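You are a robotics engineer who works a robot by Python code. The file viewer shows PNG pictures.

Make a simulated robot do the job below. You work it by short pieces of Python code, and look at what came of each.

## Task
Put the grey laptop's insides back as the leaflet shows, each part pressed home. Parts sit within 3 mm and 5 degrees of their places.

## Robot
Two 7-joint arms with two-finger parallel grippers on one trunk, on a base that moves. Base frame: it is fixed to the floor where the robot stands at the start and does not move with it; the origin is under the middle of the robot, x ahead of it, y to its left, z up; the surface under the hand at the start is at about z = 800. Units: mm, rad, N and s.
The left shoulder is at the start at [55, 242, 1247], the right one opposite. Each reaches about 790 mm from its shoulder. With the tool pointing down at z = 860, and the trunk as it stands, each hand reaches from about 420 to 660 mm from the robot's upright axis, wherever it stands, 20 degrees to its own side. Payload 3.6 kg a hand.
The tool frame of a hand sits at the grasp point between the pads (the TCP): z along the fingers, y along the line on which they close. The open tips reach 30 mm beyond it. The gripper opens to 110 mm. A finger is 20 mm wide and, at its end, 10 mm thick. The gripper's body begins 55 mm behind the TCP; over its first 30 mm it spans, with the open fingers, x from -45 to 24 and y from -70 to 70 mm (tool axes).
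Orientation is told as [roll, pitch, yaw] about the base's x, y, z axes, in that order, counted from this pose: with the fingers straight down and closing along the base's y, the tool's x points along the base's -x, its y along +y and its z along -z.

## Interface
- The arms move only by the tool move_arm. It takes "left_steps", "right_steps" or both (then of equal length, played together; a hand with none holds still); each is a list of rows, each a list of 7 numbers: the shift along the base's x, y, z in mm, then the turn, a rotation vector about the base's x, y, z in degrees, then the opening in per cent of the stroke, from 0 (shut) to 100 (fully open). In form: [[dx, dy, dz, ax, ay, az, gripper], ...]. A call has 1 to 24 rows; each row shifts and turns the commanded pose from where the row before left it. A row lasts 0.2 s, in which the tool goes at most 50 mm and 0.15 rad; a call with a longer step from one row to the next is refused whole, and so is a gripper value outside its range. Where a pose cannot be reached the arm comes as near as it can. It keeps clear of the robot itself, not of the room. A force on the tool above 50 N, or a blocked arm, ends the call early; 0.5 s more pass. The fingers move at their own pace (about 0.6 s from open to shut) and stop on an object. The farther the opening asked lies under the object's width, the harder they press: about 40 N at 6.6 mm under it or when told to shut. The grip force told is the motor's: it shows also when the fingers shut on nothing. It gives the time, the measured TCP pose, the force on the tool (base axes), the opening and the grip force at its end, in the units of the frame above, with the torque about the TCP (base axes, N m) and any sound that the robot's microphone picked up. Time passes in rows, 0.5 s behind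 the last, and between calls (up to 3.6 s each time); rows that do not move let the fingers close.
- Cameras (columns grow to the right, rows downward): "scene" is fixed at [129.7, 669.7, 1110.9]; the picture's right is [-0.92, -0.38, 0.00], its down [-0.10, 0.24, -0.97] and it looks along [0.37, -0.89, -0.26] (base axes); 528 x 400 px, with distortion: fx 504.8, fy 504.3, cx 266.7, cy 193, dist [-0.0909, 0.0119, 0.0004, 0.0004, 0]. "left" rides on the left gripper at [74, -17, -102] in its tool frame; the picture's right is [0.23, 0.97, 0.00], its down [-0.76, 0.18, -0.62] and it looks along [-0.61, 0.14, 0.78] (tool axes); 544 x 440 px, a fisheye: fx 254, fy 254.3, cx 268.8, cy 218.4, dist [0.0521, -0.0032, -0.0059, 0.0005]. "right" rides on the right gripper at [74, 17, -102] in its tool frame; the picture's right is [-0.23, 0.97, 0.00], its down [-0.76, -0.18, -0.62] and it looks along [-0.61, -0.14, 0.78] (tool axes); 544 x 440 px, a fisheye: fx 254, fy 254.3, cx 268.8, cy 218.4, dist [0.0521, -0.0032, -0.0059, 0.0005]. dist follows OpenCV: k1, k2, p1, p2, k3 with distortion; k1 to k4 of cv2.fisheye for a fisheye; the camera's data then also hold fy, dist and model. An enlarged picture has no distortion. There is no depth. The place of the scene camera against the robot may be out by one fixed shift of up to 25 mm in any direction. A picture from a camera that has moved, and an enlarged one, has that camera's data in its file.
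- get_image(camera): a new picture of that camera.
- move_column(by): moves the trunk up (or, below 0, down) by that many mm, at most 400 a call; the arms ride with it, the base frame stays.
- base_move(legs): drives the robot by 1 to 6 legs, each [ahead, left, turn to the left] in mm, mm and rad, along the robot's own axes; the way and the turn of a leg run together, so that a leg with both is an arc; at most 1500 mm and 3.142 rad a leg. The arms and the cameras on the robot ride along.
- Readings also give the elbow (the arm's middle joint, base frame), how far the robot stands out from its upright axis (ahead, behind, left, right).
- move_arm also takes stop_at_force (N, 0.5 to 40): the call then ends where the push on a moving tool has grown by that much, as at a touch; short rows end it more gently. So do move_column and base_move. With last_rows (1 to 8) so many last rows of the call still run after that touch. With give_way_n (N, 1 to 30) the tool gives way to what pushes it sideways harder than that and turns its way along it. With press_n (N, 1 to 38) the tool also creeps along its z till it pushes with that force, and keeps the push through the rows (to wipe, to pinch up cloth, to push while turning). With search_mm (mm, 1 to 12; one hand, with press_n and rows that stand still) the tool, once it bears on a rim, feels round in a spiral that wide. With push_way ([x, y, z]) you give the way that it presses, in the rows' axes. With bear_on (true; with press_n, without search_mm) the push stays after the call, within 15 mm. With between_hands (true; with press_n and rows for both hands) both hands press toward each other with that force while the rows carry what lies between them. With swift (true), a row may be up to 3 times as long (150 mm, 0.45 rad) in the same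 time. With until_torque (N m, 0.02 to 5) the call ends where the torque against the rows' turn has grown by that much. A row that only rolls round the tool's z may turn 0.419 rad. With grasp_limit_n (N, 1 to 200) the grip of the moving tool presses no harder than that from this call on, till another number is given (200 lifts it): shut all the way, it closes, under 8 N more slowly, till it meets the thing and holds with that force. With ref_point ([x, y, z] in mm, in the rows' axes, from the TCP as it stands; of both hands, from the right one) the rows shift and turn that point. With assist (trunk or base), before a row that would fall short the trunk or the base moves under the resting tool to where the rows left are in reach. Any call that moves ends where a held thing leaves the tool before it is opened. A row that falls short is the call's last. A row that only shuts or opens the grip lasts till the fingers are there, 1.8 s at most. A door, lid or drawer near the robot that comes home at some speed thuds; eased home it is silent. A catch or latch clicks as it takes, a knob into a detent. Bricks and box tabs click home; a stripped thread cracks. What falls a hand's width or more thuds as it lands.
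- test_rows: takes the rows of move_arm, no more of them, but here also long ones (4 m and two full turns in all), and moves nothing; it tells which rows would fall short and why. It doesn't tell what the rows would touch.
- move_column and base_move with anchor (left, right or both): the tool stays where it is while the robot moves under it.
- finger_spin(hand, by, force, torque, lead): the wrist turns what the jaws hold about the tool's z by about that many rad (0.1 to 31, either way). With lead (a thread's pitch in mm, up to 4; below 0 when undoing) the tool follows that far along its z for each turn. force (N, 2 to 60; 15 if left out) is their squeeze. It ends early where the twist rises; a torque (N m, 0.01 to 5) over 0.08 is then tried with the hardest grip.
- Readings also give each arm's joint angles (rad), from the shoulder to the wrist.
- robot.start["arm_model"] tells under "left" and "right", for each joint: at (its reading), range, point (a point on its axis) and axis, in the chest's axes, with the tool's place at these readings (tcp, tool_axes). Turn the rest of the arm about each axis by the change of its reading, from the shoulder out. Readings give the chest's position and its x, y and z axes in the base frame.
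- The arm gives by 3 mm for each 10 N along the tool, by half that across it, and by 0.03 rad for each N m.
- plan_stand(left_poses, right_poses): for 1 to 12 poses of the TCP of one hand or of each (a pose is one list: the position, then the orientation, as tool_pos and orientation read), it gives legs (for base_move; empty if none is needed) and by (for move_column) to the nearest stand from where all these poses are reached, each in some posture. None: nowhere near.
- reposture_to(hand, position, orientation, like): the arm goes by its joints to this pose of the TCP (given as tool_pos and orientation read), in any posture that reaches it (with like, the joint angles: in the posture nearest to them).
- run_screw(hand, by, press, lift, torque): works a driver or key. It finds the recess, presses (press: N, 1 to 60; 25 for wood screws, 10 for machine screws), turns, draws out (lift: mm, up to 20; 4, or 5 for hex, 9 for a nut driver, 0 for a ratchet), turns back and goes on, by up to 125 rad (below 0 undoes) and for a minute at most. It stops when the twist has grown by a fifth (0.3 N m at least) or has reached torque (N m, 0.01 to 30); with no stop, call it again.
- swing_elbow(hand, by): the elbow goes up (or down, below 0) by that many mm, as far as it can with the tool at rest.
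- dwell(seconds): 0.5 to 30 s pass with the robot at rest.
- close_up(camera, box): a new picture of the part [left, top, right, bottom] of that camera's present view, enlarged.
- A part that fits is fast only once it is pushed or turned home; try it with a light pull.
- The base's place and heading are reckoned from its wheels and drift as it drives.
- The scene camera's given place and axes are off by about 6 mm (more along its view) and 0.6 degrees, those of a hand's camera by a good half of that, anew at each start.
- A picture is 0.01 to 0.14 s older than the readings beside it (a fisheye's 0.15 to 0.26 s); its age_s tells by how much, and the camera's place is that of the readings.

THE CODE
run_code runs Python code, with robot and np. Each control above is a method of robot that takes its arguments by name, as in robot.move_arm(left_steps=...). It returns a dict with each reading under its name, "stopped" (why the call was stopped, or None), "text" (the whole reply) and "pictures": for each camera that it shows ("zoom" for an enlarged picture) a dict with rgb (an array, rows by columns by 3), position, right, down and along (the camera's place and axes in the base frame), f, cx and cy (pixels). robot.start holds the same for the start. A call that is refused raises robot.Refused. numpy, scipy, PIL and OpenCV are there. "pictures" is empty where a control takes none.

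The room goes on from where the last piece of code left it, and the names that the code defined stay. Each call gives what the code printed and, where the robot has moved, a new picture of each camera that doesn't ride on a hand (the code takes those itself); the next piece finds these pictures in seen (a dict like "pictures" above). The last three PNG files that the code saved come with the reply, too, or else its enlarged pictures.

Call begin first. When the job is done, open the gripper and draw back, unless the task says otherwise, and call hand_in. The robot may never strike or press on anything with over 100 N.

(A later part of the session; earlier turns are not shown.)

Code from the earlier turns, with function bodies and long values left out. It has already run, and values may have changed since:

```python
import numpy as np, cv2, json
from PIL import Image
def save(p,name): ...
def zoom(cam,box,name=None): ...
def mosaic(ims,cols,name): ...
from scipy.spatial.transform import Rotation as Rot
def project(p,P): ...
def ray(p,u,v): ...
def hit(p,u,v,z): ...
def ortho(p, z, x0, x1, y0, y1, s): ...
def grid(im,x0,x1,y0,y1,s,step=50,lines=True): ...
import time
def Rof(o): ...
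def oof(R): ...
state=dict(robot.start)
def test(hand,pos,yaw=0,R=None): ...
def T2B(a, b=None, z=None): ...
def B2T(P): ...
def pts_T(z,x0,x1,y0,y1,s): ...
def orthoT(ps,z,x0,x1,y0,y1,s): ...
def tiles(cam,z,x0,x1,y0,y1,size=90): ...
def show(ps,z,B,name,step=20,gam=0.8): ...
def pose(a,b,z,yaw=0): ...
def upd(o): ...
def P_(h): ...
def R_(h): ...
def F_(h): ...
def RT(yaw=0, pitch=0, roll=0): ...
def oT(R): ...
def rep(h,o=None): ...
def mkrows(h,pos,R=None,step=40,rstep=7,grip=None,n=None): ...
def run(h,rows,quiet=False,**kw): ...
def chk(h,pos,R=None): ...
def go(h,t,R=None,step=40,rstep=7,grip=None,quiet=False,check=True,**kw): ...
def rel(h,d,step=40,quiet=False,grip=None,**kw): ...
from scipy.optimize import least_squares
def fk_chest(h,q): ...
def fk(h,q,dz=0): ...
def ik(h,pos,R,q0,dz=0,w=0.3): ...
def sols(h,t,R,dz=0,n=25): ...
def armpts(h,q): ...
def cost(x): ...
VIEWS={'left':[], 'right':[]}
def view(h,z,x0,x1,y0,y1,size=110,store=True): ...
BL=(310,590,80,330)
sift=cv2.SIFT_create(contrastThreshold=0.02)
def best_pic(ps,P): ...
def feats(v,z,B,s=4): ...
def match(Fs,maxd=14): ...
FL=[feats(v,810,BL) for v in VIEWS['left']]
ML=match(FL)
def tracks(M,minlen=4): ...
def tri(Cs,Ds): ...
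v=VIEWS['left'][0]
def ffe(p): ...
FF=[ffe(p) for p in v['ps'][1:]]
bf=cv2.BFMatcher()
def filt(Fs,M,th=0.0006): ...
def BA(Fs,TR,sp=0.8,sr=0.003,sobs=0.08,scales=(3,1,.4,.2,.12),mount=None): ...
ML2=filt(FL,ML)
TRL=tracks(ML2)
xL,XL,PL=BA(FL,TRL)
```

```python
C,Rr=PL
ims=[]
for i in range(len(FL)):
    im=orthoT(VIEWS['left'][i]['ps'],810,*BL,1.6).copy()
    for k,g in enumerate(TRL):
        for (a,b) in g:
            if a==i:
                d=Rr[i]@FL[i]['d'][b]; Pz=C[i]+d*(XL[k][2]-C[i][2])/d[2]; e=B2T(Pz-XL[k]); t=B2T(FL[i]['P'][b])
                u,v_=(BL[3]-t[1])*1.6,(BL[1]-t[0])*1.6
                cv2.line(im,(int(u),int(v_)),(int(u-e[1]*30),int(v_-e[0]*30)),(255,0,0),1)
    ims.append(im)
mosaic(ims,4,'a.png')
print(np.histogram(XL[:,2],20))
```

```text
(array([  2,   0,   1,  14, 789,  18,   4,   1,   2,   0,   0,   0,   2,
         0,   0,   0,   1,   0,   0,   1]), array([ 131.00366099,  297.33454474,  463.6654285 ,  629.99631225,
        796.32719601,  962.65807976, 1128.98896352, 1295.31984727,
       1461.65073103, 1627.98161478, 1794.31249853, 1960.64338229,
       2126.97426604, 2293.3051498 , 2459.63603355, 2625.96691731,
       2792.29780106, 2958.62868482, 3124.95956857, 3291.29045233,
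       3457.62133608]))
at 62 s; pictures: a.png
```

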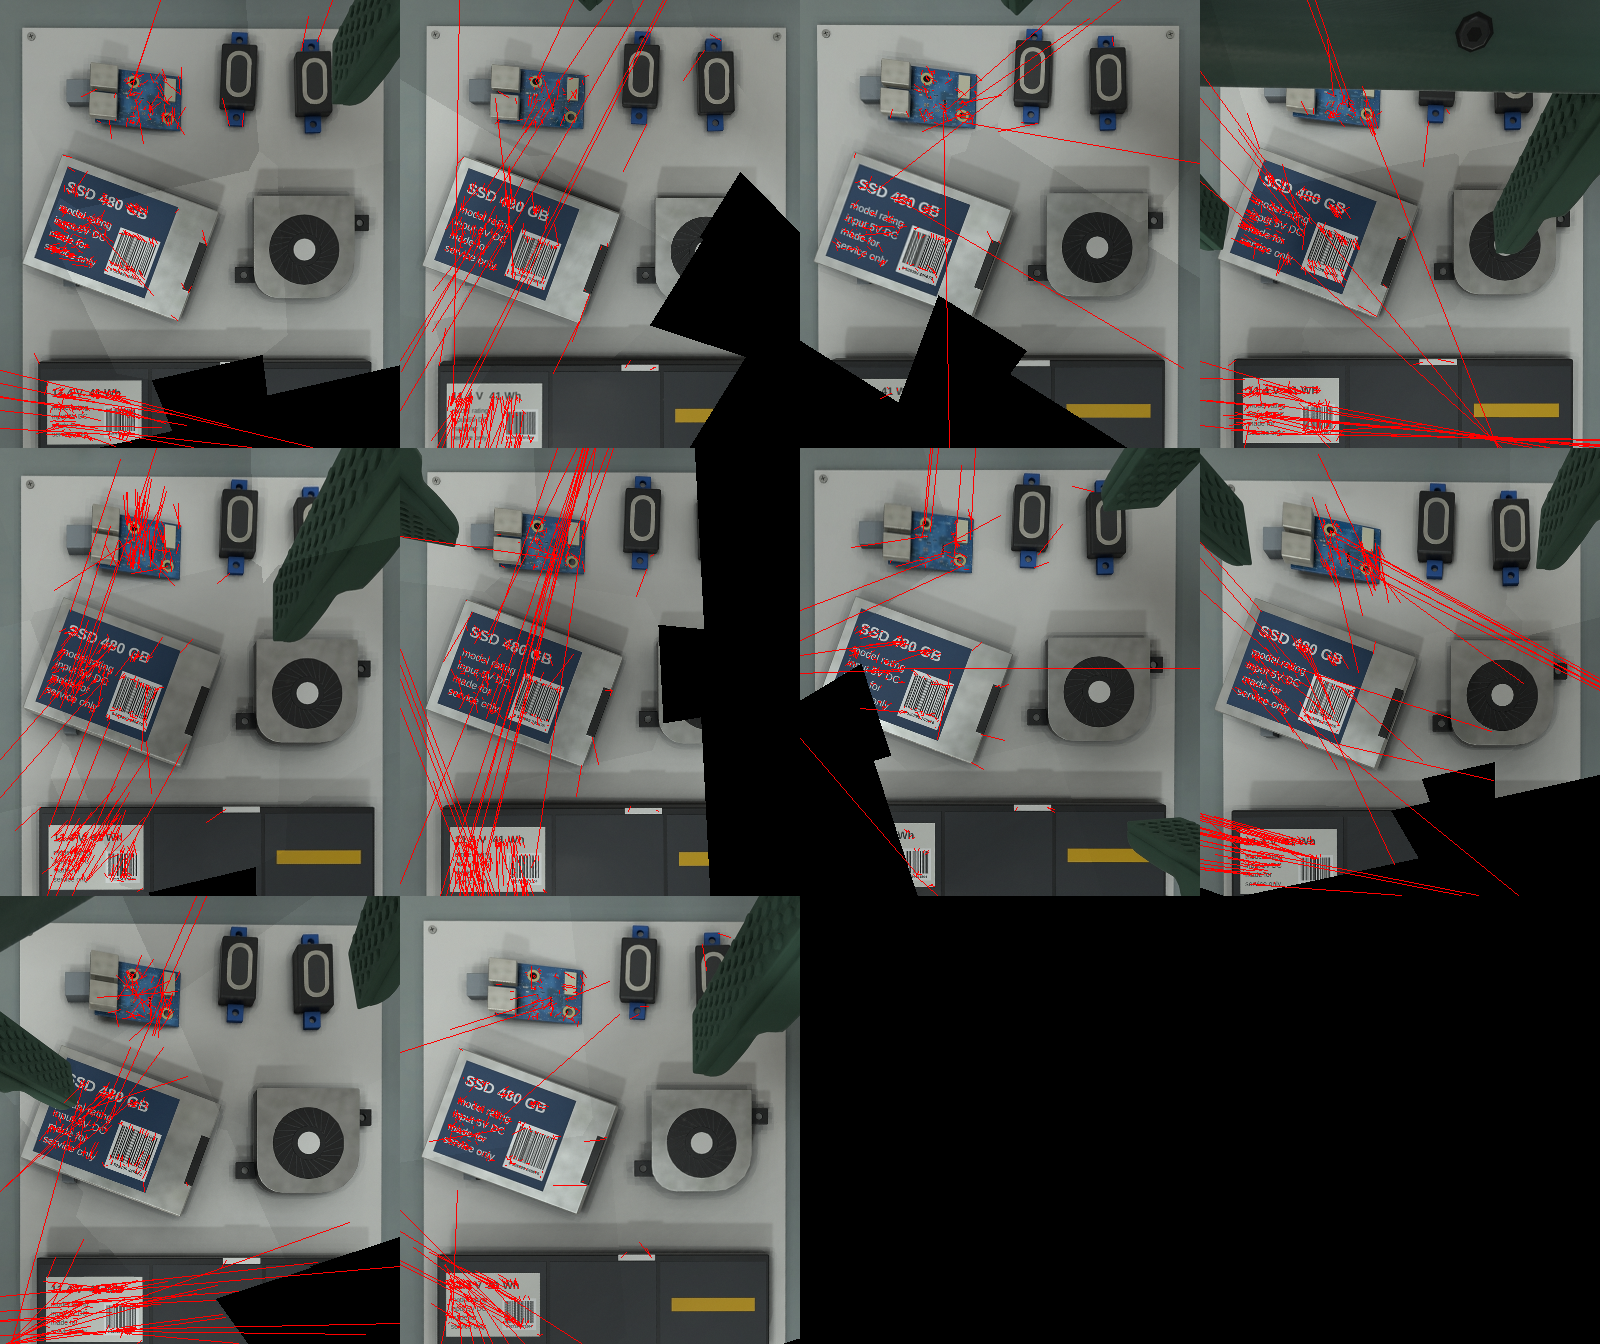

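```python
import scipy.sparse as sp_
from scipy.sparse.linalg import spsolve
def orth(R):
    u,_,vt=np.linalg.svd(R); return u@vt
def skew(v):
    S=np.zeros(v.shape[:-1]+(3,3)); S[...,0,1]=-v[...,2];S[...,0,2]=v[...,1];S[...,1,0]=v[...,2];S[...,1,2]=-v[...,0];S[...,2,0]=-v[...,1];S[...,2,1]=v[...,0]; return S
def BA(Fs,TR,sp=0.8,sr=0.003,sobs=0.0004,mount0=None,verbose=True):
    n=len(Fs); m=len(TR); oi=np.array([x[0] for g in TR for x in g]); ot=np.array([k for k,g in enumerate(TR) for x in g])
    od=np.array([Fs[x[0]]['d'][x[1]] for g in TR for x in g]); od/=np.linalg.norm(od,axis=1)[:,None]
    C0=np.array([f['C'] for f in Fs]); R0=np.array([orth(f['Rc']) for f in Fs])
    X=np.array([np.median([Fs[a]['P'][b] for a,b in g],0) for g in TR])
    mt=np.zeros(6) if mount0 is None else np.array(mount0,float); e=np.zeros((n,6)); no=len(oi)
    for it,sc in enumerate([.03,.03,.01,.01,.005,.003,.002,.001,.001,.0006,.0006,.0006,.0006,.0006]):
        C=C0+R0@mt[:3]+e[:,:3]; R=Rot.from_rotvec(e[:,3:]).as_matrix()@R0@Rot.from_rotvec(mt[3:]).as_matrix()
        v=X[ot]-C[oi]; L=np.linalg.norm(v,axis=1); u=v/L[:,None]; D=np.einsum('nij,nj->ni',R[oi],od)
        r=u-D; rn=np.linalg.norm(r,axis=1); w=1/np.sqrt(1+(rn/sc)**2)/sobs
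        JX=(np.eye(3)-u[:,:,None]*u[:,None,:])/L[:,None,None]; JR=skew(D)
        blocks=[(-JX@R0[oi],np.zeros(no,int)),(JR@R[oi],np.full(no,3)),(-JX,6+6*oi),(JR,9+6*oi),(JX,6+6*n+3*ot)]
        rows=[];cols=[];vals=[]
        for Bk,c0 in blocks:
            rows.append((3*np.arange(no)[:,None,None]+np.arange(3)[None,:,None]+np.zeros((1,1,3),int)).ravel())
            cols.append((c0[:,None,None]+np.arange(3)[None,None,:]+np.zeros((1,3,1),int)).ravel()); vals.append((Bk*w[:,None,None]).ravel())
        J=sp_.csr_matrix((np.concatenate(vals),(np.concatenate(rows),np.concatenate(cols))),shape=(3*no,6+6*n+3*m))
        pw=np.r_[[1/4]*3,[1/.006]*3,np.tile([1/sp]*3+[1/sr]*3,n)]**2
        if mount0 is not None: pw[:3]=1e4; pw[3:6]=1e10
        H=(J.T@J+sp_.diags(np.r_[pw,np.full(3*m,1e-3)])).tocsc()
        g=J.T@(r*w[:,None]).ravel(); g[:6+6*n]+=pw*np.r_[mt-(0 if mount0 is None else np.array(mount0)),e.ravel()]
        dx=-spsolve(H,g); mt=mt+dx[:6]; e=e+dx[6:6+6*n].reshape(n,6); X=X+dx[6+6*n:].reshape(m,3)
    if verbose:
        sd=[np.sqrt(spsolve(H,np.eye(1,H.shape[0],k)[0])[k]) for k in range(6)]
        print('res mrad',np.round(np.percentile(rn,[50,90])*1e3,2),'mount',np.round(mt[:3],2),np.round(mt[3:]*1e3,1),'sd',np.round(sd[:3],2),np.round(np.array(sd[3:])*1e3,1))
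        print(np.round(np.c_[e[:,:3],e[:,3:]*1e3],2))
    return mt,X,(C,R),e
xL,XL,PL,eL=BA(FL,TRL)
print(np.histogram(XL[:,2],np.arange(795,825)))
```

```text
res mrad [0.13 0.35] mount [0.59 1.01 6.71] [ 4.4 -1.  -6.8] sd [0.39 0.71 0.99] [1.4 2.3 2.8]
[[ 0.27  0.84  0.   -0.08 -0.24 -0.13]
 [ 0.14 -0.1   0.64 -0.35  0.78  2.21]
 [ 0.09 -0.2   0.28  3.25  2.03  0.85]
 [-0.85 -0.88 -0.51  1.95 -2.19 -0.65]
 [ 0.16  0.1  -0.69 -0.36 -1.42 -0.57]
 [ 0.12 -0.58  0.28  0.23  0.01 -0.64]
 [-0.46 -0.1   0.62 -0.1   1.7   1.06]
 [ 0.25 -0.31  0.24 -0.64 -0.3  -0.62]
 [ 0.59  0.57 -0.76 -1.75  0.21  0.44]
 [-0.31  0.65 -0.11  0.06  1.   -1.37]]
(array([  0,   0,   0,   0,   0,   0,   0,   0,   0,   2,   3,  13,  11,
        18,  13,  32,  24,   1,   3,   0,   0,   2,   3, 708,   2,   0,
         0,   0,   0]), array([795, 796, 797, 798, 799, 800, 801, 802, 803, 804, 805, 806, 807,
       808, 809, 810, 811, 812, 813, 814, 815, 816, 817, 818, 819, 820,
       821, 822, 823, 824]))
at 62 s; pictures: none, as the robot has not moved
```

```python
go('left',[440,200,980],RT(0))
BR=(300,700,-570,-340)
for tt,R in (([440,-440,950],RT(0)),([560,-440,950],RT(0)),([470,-400,930],RT(50)),([470,-470,930],RT(-40)),([430,-400,930],RT(90)),([450,-450,900],RT(0,-20)),([420,-440,910],RT(0,20)),([440,-420,910],RT(0,0,-20)),([450,-440,940],RT(0,0,20))):
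    try:
        go('right',tt,R); print('  elbow',np.round(B2T(state['right_elbow']))); v=view('right',808,*BR,size=130)
        if B2T(state['right_elbow'])[1]<-630: break
    except Exception as e: print(e)
go('right',[440,-420,980],RT(0))
ims=[orthoT(v['ps'],808,*BR,1.4) for v in VIEWS['right']]
mosaic(ims,5,'a.png')
```

```text
left T=[439.2 199.2 979.9] o=[-0.23  0.23  0.09] F=[-0.5 -0.1 -0.4] M=[0.   0.   0.01] open=110.0 gf=0.1 [left joints allow a turn about the tool's z of: [5.061, -1.571]]
right T=[ 440.3 -435.6  949.7] o=[-0.11  0.17 -0.03] F=[ 0.1 -0.4  0.6] M=[ 0.01 -0.01 -0.01] open=110.1 gf=0.1 [right joints allow a turn about the tool's z of: [1.745, -4.363]]
  elbow [ 203. -598. 1158.]
  cam in tool [  72.68   15.1  -102.51] [-0.6085 -0.1419  0.7808] 9
right T=[ 558.  -442.   950.7] o=[ 0.17  0.   -0.03] F=[ 0.9  0.5 -1. ] M=[-0.02 -0.03  0.  ] open=110.1 gf=0.0 [right joints allow a turn about the tool's z of: [2.094, -4.538]]
  elbow [ 281. -535. 1153.]
  cam in tool [  73.49   16.43 -102.7 ] [-0.606  -0.1434  0.7825] 7
right T=[ 471.1 -400.3  929.9] o=[-0.34 -0.23 49.94] F=[-0.3 -0.3 -0.2] M=[ 0.    0.03 -0.01] open=110.1 gf=0.1 [right joints allow a turn about the tool's z of: [2.618, -4.014]]
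  elbow [ 238. -575. 1133.]
  cam in tool [  75.79   16.4  -103.64] [-0.6076 -0.1439  0.781 ] 11
right T=[ 470.2 -469.8  929.9] o=[ -0.06   0.34 -40.19] F=[-0.1  0.5  0.4] M=[-0.01  0.01 -0.04] open=110.1 gf=0.1 [right joints allow a turn about the tool's z of: [1.222, -4.887]]
  elbow [ 208. -592. 1153.]
  cam in tool [  72.68   16.18 -104.21] [-0.6068 -0.1423  0.782 ] 11
right T=[ 429.6 -400.9  930.1] o=[ 0.23 -0.   90.16] F=[-0.   0.4  0.5] M=[-0.02 -0.01  0.01] open=110.1 gf=0.0 [right joints allow a turn about the tool's z of: [3.316, -2.967]]
  elbow [ 213. -591. 1130.]
  cam in tool [  75.82   17.68 -101.61] [-0.6071 -0.1417  0.7819] 9
right T=[ 450.2 -448.1  900. ] o=[ -0.06 -20.11   0.32] F=[-0.3  0.5 -0.5] M=[-0.02  0.01  0.  ] open=110.1 gf=0.1 [right joints allow a turn about the tool's z of: [1.745, -4.189]]
  elbow [ 153. -617. 1127.]
  cam in tool [  73.74   15.75 -102.52] [-0.606  -0.1431  0.7825] 11
right T=[ 418.6 -441.2  911.3] o=[-0.11 20.05 -0.08] F=[ 0.7  0.3 -0.1] M=[0.03 0.02 0.02] open=110.1 gf=0.1 [right joints allow a turn about the tool's z of: [2.094, -4.887]]
  elbow [ 236. -580. 1138.]
  cam in tool [  74.31   16.43 -102.92] [-0.6088 -0.14    0.7809] 10
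right T=[ 439.1 -419.2  910.9] o=[-19.82   0.17  -0.08] F=[ 0.1 -0.1 -0.1] M=[-0.01  0.02  0.  ] open=110.1 gf=0.1 [right joints allow a turn about the tool's z of: [1.396, -5.061]]
  elbow [ 246. -565. 1140.]
  cam in tool [  73.45   16.41 -100.08] [-0.6089 -0.1399  0.7808] 9
right T=[ 450.4 -440.8  939.3] o=[20.11 -0.17  0.03] F=[-0.3 -0.4  0.5] M=[ 0.01  0.04 -0.01] open=110.1 gf=0.0 [right joints allow a turn about the tool's z of: [2.094, -4.014]]
  elbow [ 179. -608. 1132.]
  cam in tool [  73.38   17.2  -102.07] [-0.6076 -0.141   0.7816] 9
right T=[ 440.1 -420.   980.1] o=[-0.29  0.06 -0.08] F=[ 0.  -0.9  0.6] M=[-0.03  0.04  0.04] open=110.1 gf=0.1 [right joints allow a turn about the tool's z of: [1.745, -4.887]]
at 89 s; pictures: scene, a.png
```

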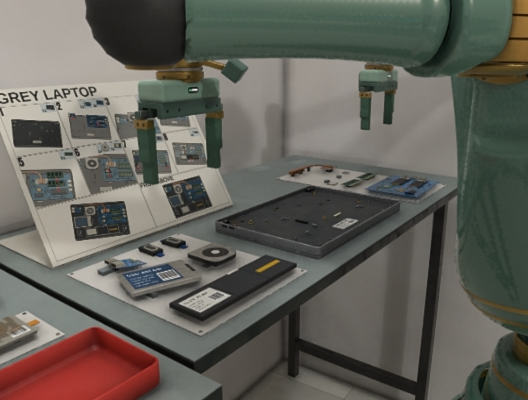

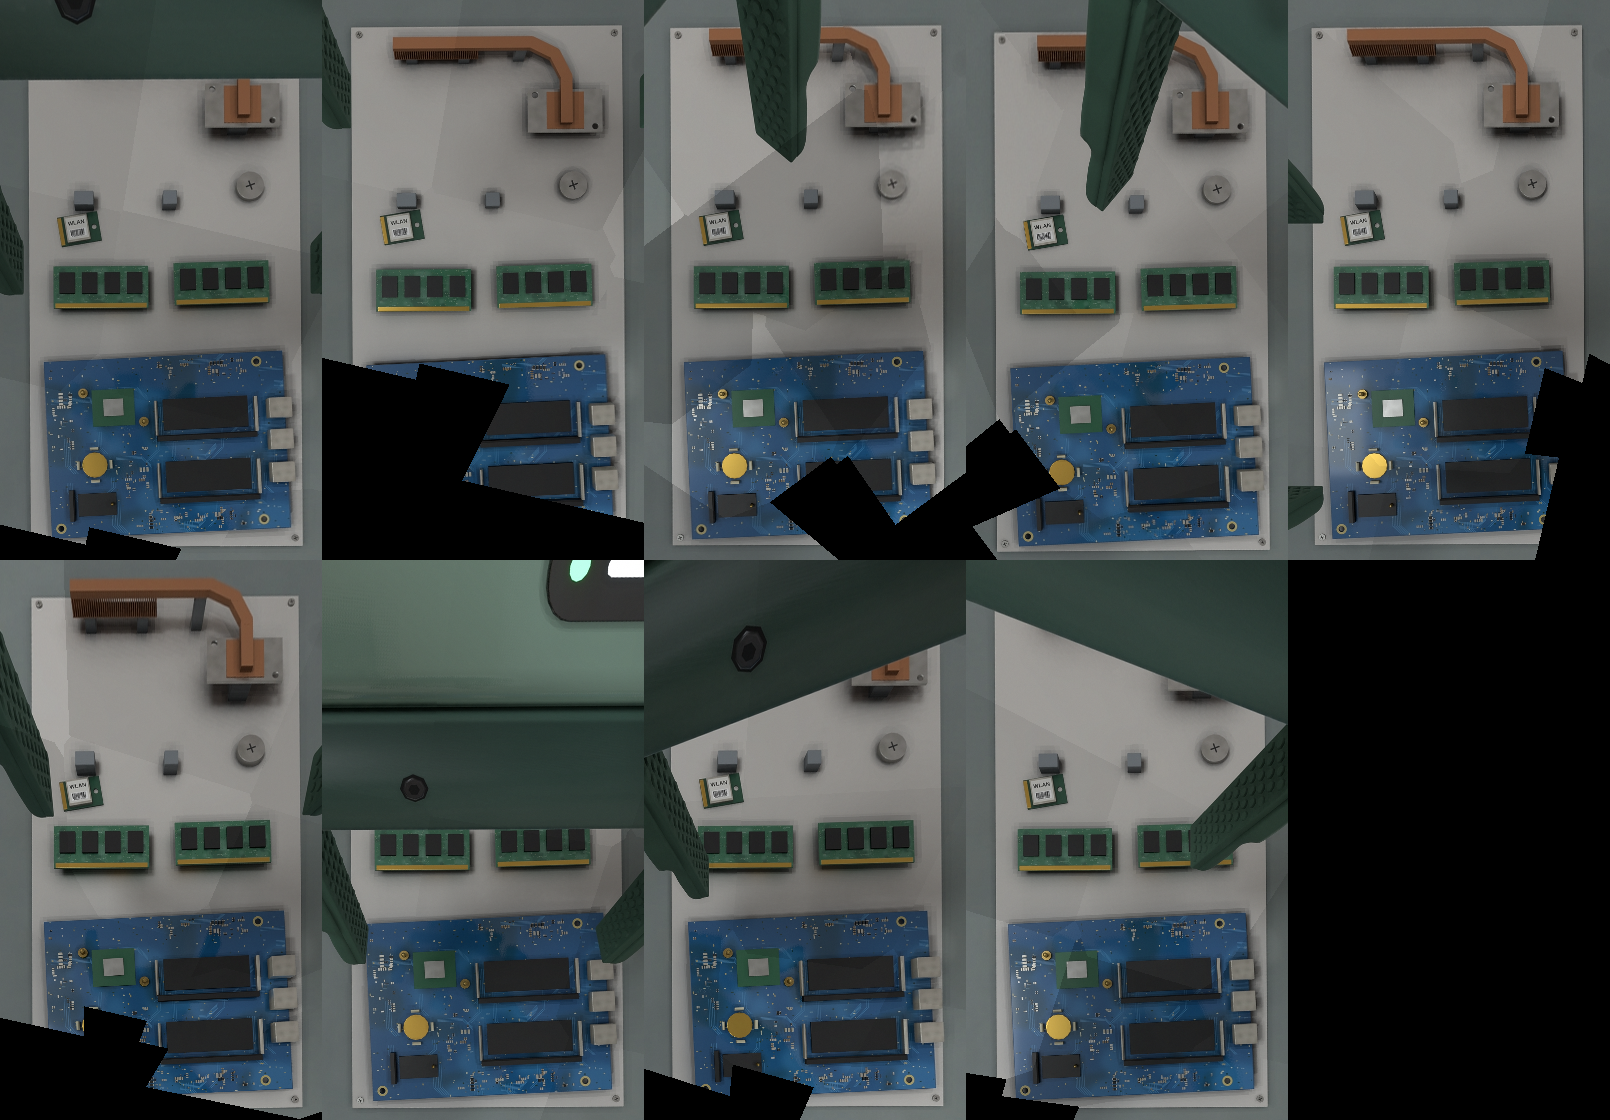

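```python
FR=[feats(v,810,BR) for v in VIEWS['right']]
MR=filt(FR,match(FR)); TRR=tracks(MR); print(len(MR),len(TRR))
xR,XR,PR,eR=BA(FR,TRR)
def setpose(v,C,R):
    out=[]
    for p in v['ps']:
        q=dict(p); q['position']=np.array(C); q['right'],q['down'],q['along']=R[:,0],R[:,1],R[:,2]; out.append(q)
    v['cs']=out; v['C']=np.array(C); v['Rc']=R
for i,v in enumerate(VIEWS['right']): setpose(v,PR[0][i],PR[1][i])
for i,v in enumerate(VIEWS['left']): setpose(v,PL[0][i],PL[1][i])
XT=B2T(XR)
def plane(XT,x0,x1,y0,y1,z0=790,z1=840):
    k=(XT[:,0]>x0)&(XT[:,0]<x1)&(XT[:,1]>y0)&(XT[:,1]<y1)&(XT[:,2]>z0)&(XT[:,2]<z1); A=XT[k]
    c=np.array([(x0+x1)/2,(y0+y1)/2]); Mx=np.c_[A[:,:2]-c,np.ones(len(A))]; w=np.ones(len(A))
    for s in (3,1,.5,.3,.2,.2):
        co=np.linalg.lstsq(Mx*w[:,None],A[:,2]*w,rcond=None)[0]; r=Mx@co-A[:,2]; w=1/(1+(r/s)**2)
    print(len(A),'slope deg',np.round(np.degrees(co[:2]),2),'z',round(co[2],2),'mad',round(np.median(abs(r)),2)); return co
plane(XT,310,445,-545,-370); plane(XT,475,510,-445,-375); plane(XT,475,510,-535,-462); plane(XT,522,550,-412,-380)
XT2=B2T(XL); plane(XT2,415,500,235,310); plane(XT2,320,365,255,310); plane(XT2,520,555,215,255)
B=(300,520,-565,-355,5); show(VIEWS['right'][0]['cs'],811,B,'a.png',10)
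B=(470,700,-565,-355,5); show(VIEWS['right'][1]['cs'],804,B,'b.png',10)
```

```text
8486 709
res mrad [0.14 0.4 ] mount [ 2.06 -2.1  -2.49] [-3.5  0.3  2.3] sd [0.46 0.7  1.04] [1.6 2.3 2.5]
[[-0.65  0.46  0.1  -0.15  1.17 -0.56]
 [ 0.06  0.21  0.08  0.43 -1.47  0.15]
 [ 0.44 -0.33 -0.28  1.14 -0.2   0.88]
 [ 0.57  0.07 -0.95 -0.71 -0.84 -0.83]
 [-0.3  -0.09  0.28 -0.41 -0.43 -0.65]
 [ 0.24  0.47  0.51  0.31 -0.46  1.02]
 [ 0.05  0.1  -0.64 -1.55  0.85 -0.61]
 [-0.44 -0.23  0.97  0.54  1.4  -0.18]
 [ 0.03 -0.67 -0.08 -0.42 -0.74  0.35]]
493 slope deg [0.08 0.04] z 811.96 mad 0.31
80 slope deg [ 0.02 -0.05] z 811.34 mad 0.14
63 slope deg [-0.31 -0.07] z 811.34 mad 0.12
64 slope deg [-0.14  0.02] z 805.63 mad 0.06
435 slope deg [0.14 0.19] z 818.51 mad 0.04
224 slope deg [-0.04  0.03] z 818.46 mad 0.04
84 slope deg [-0.26 10.23] z 808.89 mad 0.17
at 89 s; pictures: a.png, b.png
```

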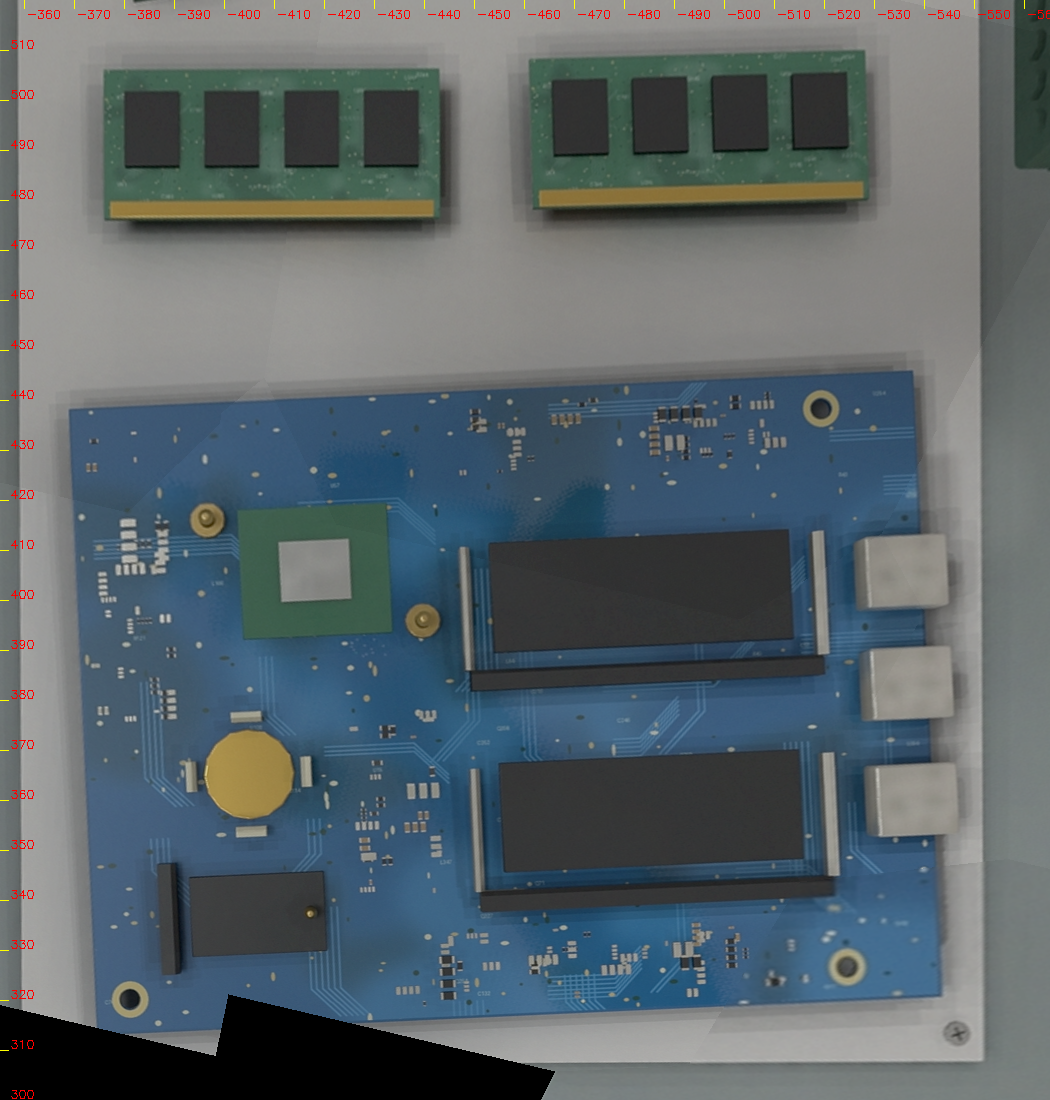

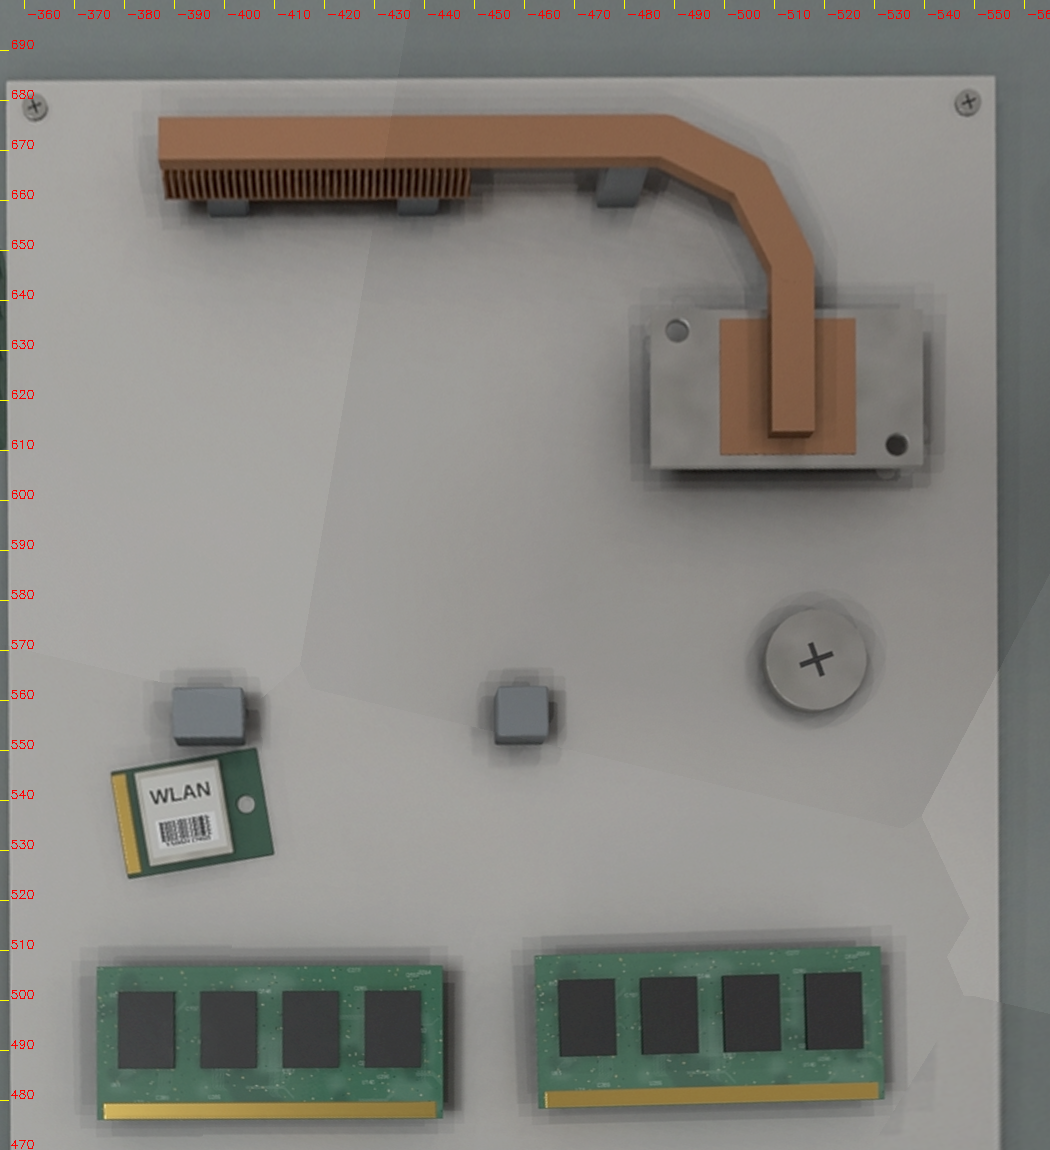

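```python
BA_=(300,560,-310,60)
VL=[]
for h,tt,R,B in (('right',[480,-330,980],RT(0),(300,560,-480,-100)),('right',[470,-220,950],RT(0),(300,560,-400,-60)),('right',[480,-130,960],RT(20),BA_),('right',[440,-150,920],RT(90),BA_),('right',[420,-200,930],RT(-60),(300,560,-420,-60))):
    try:
        go(h,tt,R); VL.append(view(h,820,*B,size=130,store=False))
    except Exception as e: print(e)
go('right',[440,-420,980],RT(0))
for h,tt,R,B in (('left',[480,100,980],RT(0),(300,560,-160,300)),('left',[470,-20,950],RT(0),(300,560,-200,120)),('left',[480,-100,960],RT(-20),BA_),('left',[440,-80,920],RT(-90),BA_),('left',[420,-30,930],RT(60),(300,560,-200,200))):
    try:
        go(h,tt,R); VL.append(view(h,820,*B,size=130,store=False))
    except Exception as e: print(e)
go('left',[440,200,980],RT(0))
mosaic([orthoT(v['ps'],820,300,560,-400,160,1) for v in VL],3,'a.png')
```

```text
right T=[ 477.9 -326.5  978.5] o=[-0.06  0.11 -0.2 ] F=[-0.7  0.6 -0.9] M=[ 0.04  0.   -0.01] open=110.1 gf=0.0 [right joints allow a turn about the tool's z of: [1.92, -5.061]]
  cam in tool [  73.22   16.15 -102.48] [-0.608  -0.1427  0.781 ] 9
right T=[ 471.5 -221.2  951.2] o=[-0.06  0.   -0.2 ] F=[-1.1 -0.5 -0.2] M=[ 0.02 -0.   -0.04] open=110.1 gf=0.1 [right joints allow a turn about the tool's z of: [1.745, -5.236]]
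  cam in tool [  73.32   16.54 -103.38] [-0.6061 -0.1431  0.7824] 9
right T=[ 478.8 -130.1  957.1] o=[ 0.06  0.   20.26] F=[ 0.3  0.3 -0.4] M=[-0.02 -0.01  0.01] open=110.1 gf=0.1 [right joints allow a turn about the tool's z of: [2.269, -5.061]]
  cam in tool [  74.21   16.42 -102.25] [-0.6071 -0.1431  0.7816] 9
right T=[ 441.5 -149.8  922.7] o=[-6.000e-02 -1.700e-01  9.033e+01] F=[-0.   0.1 -0.2] M=[-0.01 -0.03  0.  ] open=110.1 gf=0.1 [right joints allow a turn about the tool's z of: [3.316, -3.84]]
  cam in tool [  76.3    16.14 -102.05] [-0.6059 -0.1405  0.7831] 10
right T=[ 418.5 -201.7  929.8] o=[ -0.06   0.11 -59.9 ] F=[-1.  -0.3  0.5] M=[-0.02  0.   -0.02] open=110.1 gf=0.1 [right joints allow a turn about the tool's z of: [0.524, -6.283]]
  cam in tool [  71.97   18.01 -102.67] [-0.6071 -0.1437  0.7814] 9
right T=[ 440.1 -420.8  978.5] o=[-0.11 -0.06 -0.08] F=[-0.3 -0.5  0. ] M=[-0.   -0.03  0.04] open=110.1 gf=0.1 [right joints allow a turn about the tool's z of: [1.745, -4.887]]
left T=[481.4 100.  981.5] o=[0.23 0.06 0.32] F=[-0.1  0.1  0. ] M=[ 0.03 -0.    0.01] open=110.0 gf=0.0 [left joints allow a turn about the tool's z of: [5.236, -1.92]]
  cam in tool [  75.04  -17.37 -100.95] [-0.6066  0.1394  0.7827] 9
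left T=[469.4 -19.5 949.5] o=[ 0.   -0.17 -0.14] F=[-0.3 -0.7  0. ] M=[ 0.01 -0.02 -0.01] open=110.0 gf=0.0 [left joints allow a turn about the tool's z of: [5.411, -1.92]]
  cam in tool [  72.05  -17.98 -103.08] [-0.6071  0.1423  0.7818] 7
left T=[480.  -99.4 961.6] o=[ -0.17  -0.06 -19.91] F=[-0.4  0.7 -0.6] M=[ 0.04 -0.02  0.02] open=110.0 gf=0.0 [left joints allow a turn about the tool's z of: [5.061, -2.094]]
  cam in tool [  73.96  -16.16 -102.01] [-0.6071  0.1443  0.7814] 9
left T=[441.1 -81.2 918.6] o=[-1.700e-01  6.000e-02 -9.021e+01] F=[ 0.6  0.2 -0.8] M=[ 0.03 -0.03  0.01] open=110.0 gf=0.1 [left joints allow a turn about the tool's z of: [3.84, -3.316]]
  cam in tool [  74.8   -17.25 -104.08] [-0.6069  0.141   0.7823] 10
left T=[419.3 -27.5 932.5] o=[ 0.52 -0.06 59.96] F=[ 0.1 -0.8 -0.7] M=[ 0.03 -0.    0.  ] open=110.0 gf=0.1 [left joints allow a turn about the tool's z of: [6.283, -0.698]]
  cam in tool [  74.2   -15.54 -103.72] [-0.6054  0.1407  0.7833] 9
left T=[439.7 200.  981.6] o=[-0.69  0.06  0.03] F=[ 0.6 -0.3  0.9] M=[-0.01 -0.01 -0.02] open=110.0 gf=0.0 [left joints allow a turn about the tool's z of: [5.061, -1.571]]
at 119 s; pictures: scene, a.png
```

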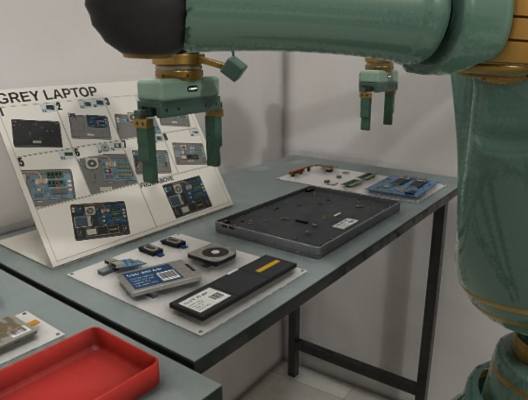

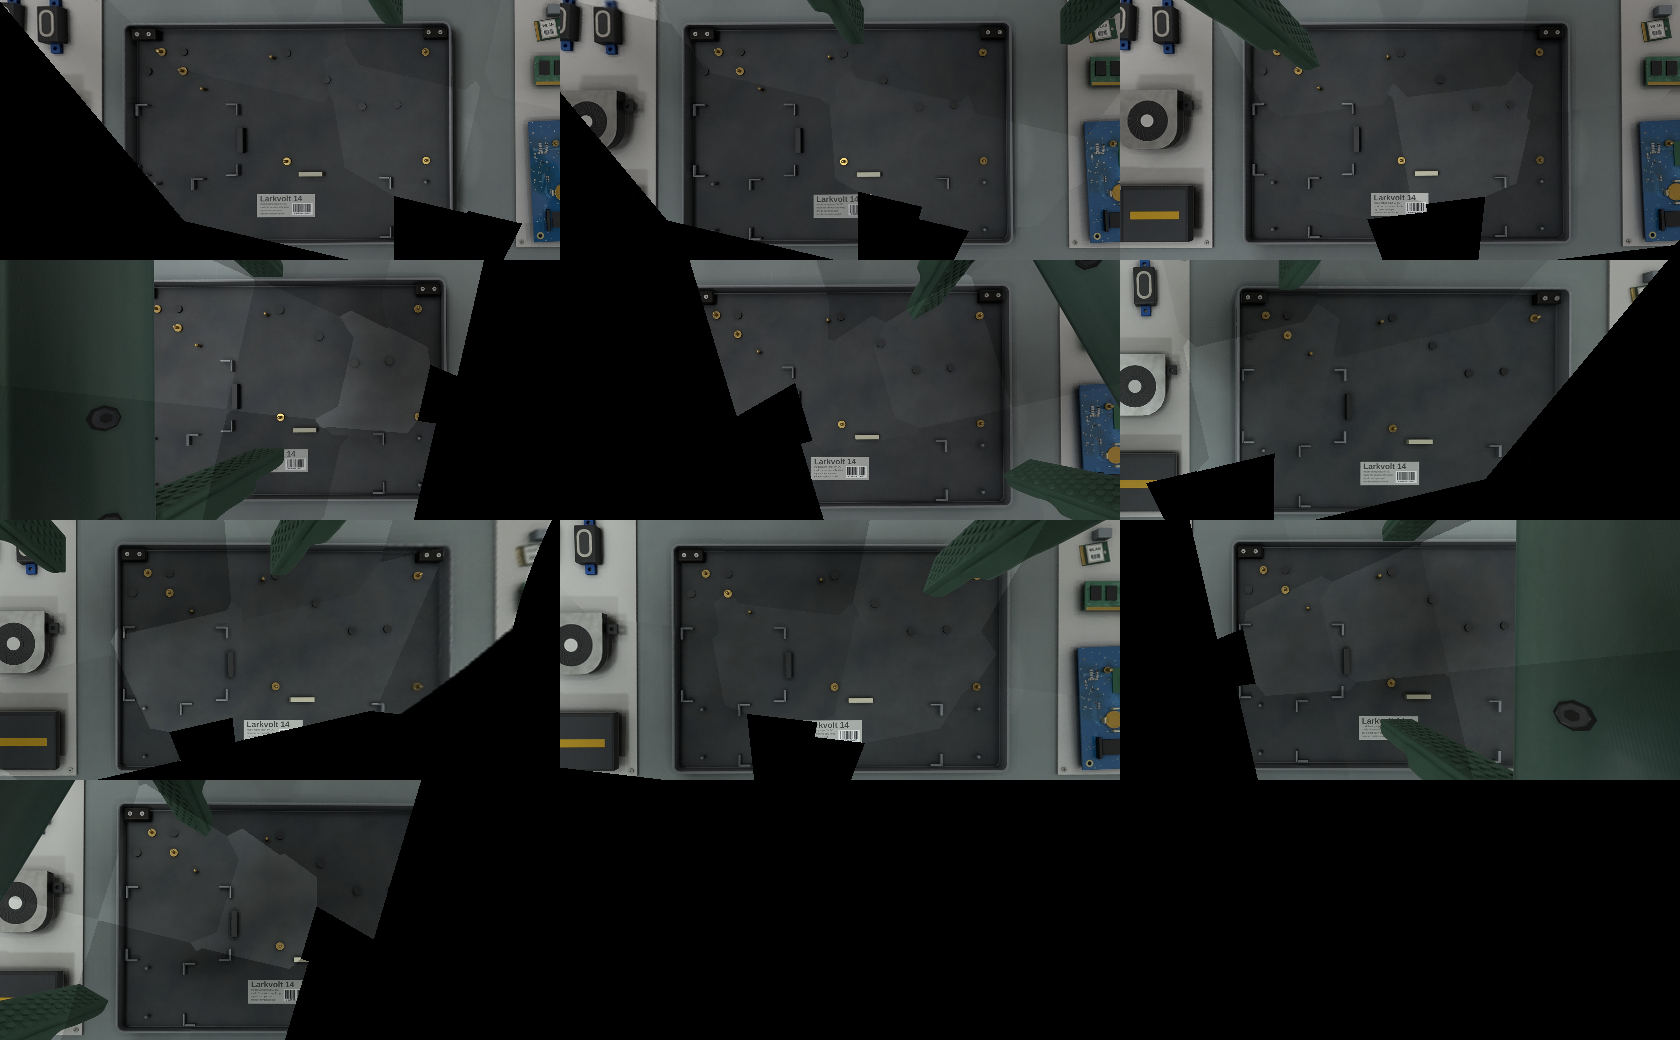

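```python
def BA2(Fs,TR,sp=0.6,sr=0.0013,sobs=0.0004,verbose=True):
    n=len(Fs); m=len(TR); oi=np.array([x[0] for g in TR for x in g]); ot=np.array([k for k,g in enumerate(TR) for x in g])
    hid=np.array([0 if f['h']=='left' else 1 for f in Fs])
    od=np.array([Fs[x[0]]['d'][x[1]] for g in TR for x in g]); od/=np.linalg.norm(od,axis=1)[:,None]
    C0=np.array([f['C'] for f in Fs]); R0=np.array([orth(f['Rc']) for f in Fs])
    X=np.array([np.median([Fs[a]['P'][b] for a,b in g],0) for g in TR])
    mt=np.array([xL,xR]); e=np.zeros((n,6)); no=len(oi); O=12
    for it,sc in enumerate([.03,.03,.01,.01,.005,.003,.002,.001,.001,.0006,.0006,.0006,.0006,.0006]):
        C=C0+np.einsum('nij,nj->ni',R0,mt[hid,:3])+e[:,:3]; R=Rot.from_rotvec(e[:,3:]).as_matrix()@R0@Rot.from_rotvec(mt[hid,3:]).as_matrix()
        v=X[ot]-C[oi]; L=np.linalg.norm(v,axis=1); u=v/L[:,None]; D=np.einsum('nij,nj->ni',R[oi],od)
        r=u-D; rn=np.linalg.norm(r,axis=1); w=1/np.sqrt(1+(rn/sc)**2)/sobs
        JX=(np.eye(3)-u[:,:,None]*u[:,None,:])/L[:,None,None]; JR=skew(D)
        blocks=[(-JX@R0[oi],6*hid[oi]),(JR@R[oi],6*hid[oi]+3),(-JX,O+6*oi),(JR,O+3+6*oi),(JX,O+6*n+3*ot)]
        rows=[];cols=[];vals=[]
        for Bk,c0 in blocks:
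            rows.append((3*np.arange(no)[:,None,None]+np.arange(3)[None,:,None]+np.zeros((1,1,3),int)).ravel())
            cols.append((c0[:,None,None]+np.arange(3)[None,None,:]+np.zeros((1,3,1),int)).ravel()); vals.append((Bk*w[:,None,None]).ravel())
        J=sp_.csr_matrix((np.concatenate(vals),(np.concatenate(rows),np.concatenate(cols))),shape=(3*no,O+6*n+3*m))
        pw=np.r_[np.tile([1/4]*3+[1/.006]*3,2),np.tile([1/sp]*3+[1/sr]*3,n)]**2
        H=(J.T@J+sp_.diags(np.r_[pw,np.full(3*m,1e-3)])).tocsc()
        g=J.T@(r*w[:,None]).ravel(); g[:O+6*n]+=pw*np.r_[mt.ravel(),e.ravel()]
        dx=-spsolve(H,g); mt=mt+dx[:O].reshape(2,6); e=e+dx[O:O+6*n].reshape(n,6); X=X+dx[O+6*n:].reshape(m,3)
    sd=np.array([np.sqrt(spsolve(H,np.eye(1,H.shape[0],k)[0])[k]) for k in range(12)]).reshape(2,6)
    k=np.array([1,1,1,1e3,1e3,1e3])
    print('res mrad',np.round(np.percentile(rn,[50,90])*1e3,2),'\nmount',np.round(mt*k,2),'\nsd',np.round(sd*k,2))
    print(np.c_[np.round(e*k,2),np.bincount(oi,minlength=n)])
    err=np.zeros(m); np.maximum.at(err,ot,rn)
    return mt,X,(C,R),e,err
for f in FL: f['h']='left'
for f in FR: f['h']='right'
sift=cv2.SIFT_create(contrastThreshold=0.008)
FM=[]
for v in VL:
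    f=feats(v,816,(290,580,-520,320)); f['h']=v['h']; FM.append(f)
print([len(f['P']) for f in FM])
FA=FL+FR+FM; VA=VIEWS['left']+VIEWS['right']+VL
def match2(Fs,pairs,maxd=14):
    M=[]; bf=cv2.BFMatcher()
    from scipy.spatial.distance import cdist
    for i,j in pairs:
        a,b=Fs[i],Fs[j]
        mask=(cdist(a['P'][:,:2],b['P'][:,:2])<maxd).astype(np.uint8)
        if not mask.any(): continue
        for m in bf.knnMatch(a['de'],b['de'],k=2,mask=mask):
            if len(m)==2 and m[0].distance<0.6*m[1].distance and m[0].distance<190 and a['sz'][m[0].queryIdx]<30:
                M.append((i,m[0].queryIdx,j,m[0].trainIdx))
    return np.array(M)
nl,nr=len(FL),len(FR)
t=time.time()
M3=match2(FA,[(i,j) for i in range(nl+nr,len(FA)) for j in range(i)])
M3=filt(FA,M3); print(len(M3),time.time()-t)
MA=np.vstack([ML2,MR+[nl,0,nl,0],M3]); TRA=tracks(MA,3); print(len(TRA))
MT,XA,PA,eA,errA=BA2(FA,TRA)
for i,v in enumerate(VA): setpose(v,PA[0][i],PA[1][i])
XT=B2T(XA); plane(XT,320,370,-160,-80); plane(XT,310,445,-545,-370); plane(XT,415,500,235,310)
```

```text
[5844, 6403, 6631, 1782, 3271, 4591, 3085, 5435, 1715, 3001]
11334 34.061949253082275
3015
res mrad [0.13 0.39] 
mount [[ 0.09  0.89  6.83  4.69 -0.62 -8.95]
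 [ 2.69 -1.62 -3.4  -3.52  1.79  1.27]] 
sd [[0.22 0.34 0.4  0.5  0.56 0.59]
 [0.24 0.34 0.4  0.5  0.55 0.58]]
[[ 4.10e-01  1.10e+00  1.30e-01 -2.00e-01 -3.90e-01 -1.00e-01  7.54e+02]
 [ 2.40e-01 -1.20e-01  5.80e-01 -4.40e-01  1.21e+00  2.14e+00  5.81e+02]
 [ 7.00e-01 -1.80e-01  2.50e-01  1.85e+00  1.52e+00  9.40e-01  3.77e+02]
 [-6.80e-01 -5.80e-01 -6.40e-01  7.70e-01 -1.77e+00 -7.20e-01  7.23e+02]
 [ 1.00e-02  5.30e-01 -7.30e-01 -3.60e-01 -1.24e+00 -4.50e-01  7.10e+02]
 [-4.00e-02 -6.80e-01  1.90e-01 -4.70e-01  1.13e+00 -6.30e-01  6.78e+02]
 [ 1.20e-01 -3.20e-01  4.70e-01 -8.40e-01  4.90e-01  1.13e+00  3.39e+02]
 [ 1.50e-01 -2.50e-01 -2.00e-01 -5.90e-01 -2.50e-01 -2.30e-01  6.37e+02]
 [ 4.70e-01  9.50e-01 -1.30e+00 -1.47e+00 -4.70e-01  6.90e-01  6.61e+02]
 [-1.50e-01  5.60e-01  5.20e-01 -3.10e-01  1.41e+00 -1.45e+00  7.71e+02]
 [-9.50e-01  5.60e-01  2.70e-01  1.70e-01  1.01e+00 -6.10e-01  8.50e+02]
 [ 6.00e-01  2.30e-01  3.20e-01  9.70e-01 -1.55e+00 -1.20e-01  2.41e+02]
 [ 9.70e-01 -2.20e-01 -2.60e-01  1.21e+00 -8.30e-01  7.30e-01  5.73e+02]
 [ 3.50e-01  3.90e-01 -8.40e-01  3.30e-01 -5.50e-01 -9.00e-01  6.32e+02]
 [ 5.20e-01  1.30e-01  2.80e-01  1.30e-01 -1.13e+00 -8.10e-01  5.39e+02]
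 [ 2.00e-01  5.00e-01  1.90e-01  9.70e-01 -5.60e-01  9.10e-01  4.60e+02]
 [-4.20e-01  2.50e-01 -5.40e-01 -1.61e+00  9.50e-01 -4.10e-01  6.95e+02]
 [-7.70e-01 -1.00e-02  1.12e+00  6.20e-01  8.50e-01 -1.20e-01  5.88e+02]
 [-7.00e-02 -4.50e-01 -1.80e-01  1.00e-02 -2.10e-01  3.80e-01  7.47e+02]
 [ 3.60e-01 -6.90e-01  2.00e-01  7.00e-02  1.97e+00 -1.70e-01  7.77e+02]
 [ 3.30e-01  1.50e-01 -1.00e+00 -7.60e-01 -1.70e-01  2.80e-01  6.31e+02]
 [ 4.80e-01  2.10e-01  1.15e+00 -3.80e-01 -4.70e-01  1.65e+00  6.06e+02]
 [-1.16e+00  4.20e-01  1.60e-01  3.30e-01 -3.70e-01  2.80e-01  9.30e+01]
 [-7.80e-01  7.40e-01 -6.70e-01  1.20e-01 -2.90e-01 -4.50e-01  3.15e+02]
 [ 1.70e-01 -1.12e+00  6.10e-01  1.17e+00  7.00e-02 -2.70e-01  6.40e+02]
 [-1.25e+00 -9.00e-02  1.50e-01  5.50e-01  4.20e-01 -5.20e-01  2.02e+02]
 [ 3.50e-01 -8.00e-01  2.60e-01 -3.00e-02  7.70e-01 -2.03e+00  4.73e+02]
 [-3.50e-01 -3.60e-01  5.00e-02 -6.70e-01 -3.00e-01  2.00e-02  1.28e+02]
 [ 2.20e-01 -8.50e-01 -5.10e-01 -1.20e-01 -1.32e+00  1.91e+00  2.35e+02]]
315 slope deg [-0.09 -0.01] z 811.6 mad 0.03
1001 slope deg [0.04 0.04] z 811.55 mad 0.32
576 slope deg [0.07 0.07] z 816.63 mad 0.05
at 119 s; pictures: none, as the robot has not moved
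```

```python
np.set_printoptions(suppress=True,linewidth=160)
def med(vs,z,B):
    ims=np.array([orthoT(v['cs'][1:],z,*B) for v in vs]).astype(np.float32)
    bad=(ims.max(-1)==0)|((ims[...,1]>ims[...,0]*1.25+2)&(ims[...,1]>ims[...,2]*1.1+2))
    ims[bad]=np.nan
    import warnings
    with warnings.catch_warnings():
        warnings.simplefilter('ignore'); m=np.nanmedian(ims,0)
    return np.nan_to_num(m).astype(np.uint8)
def put(im,B,name,step=10,gam=0.65):
    im=(255*(im/255.)**gam).astype(np.uint8); Image.fromarray(grid(im,*B,step=step,lines=False)).save(name)
B=(310,545,-130,55,5); put(med(VL,812,B),B,'a.png')
B=(310,545,-300,-100,5); put(med(VL,812,B),B,'b.png')
```

```text
at 119 s; pictures: a.png, b.png
```

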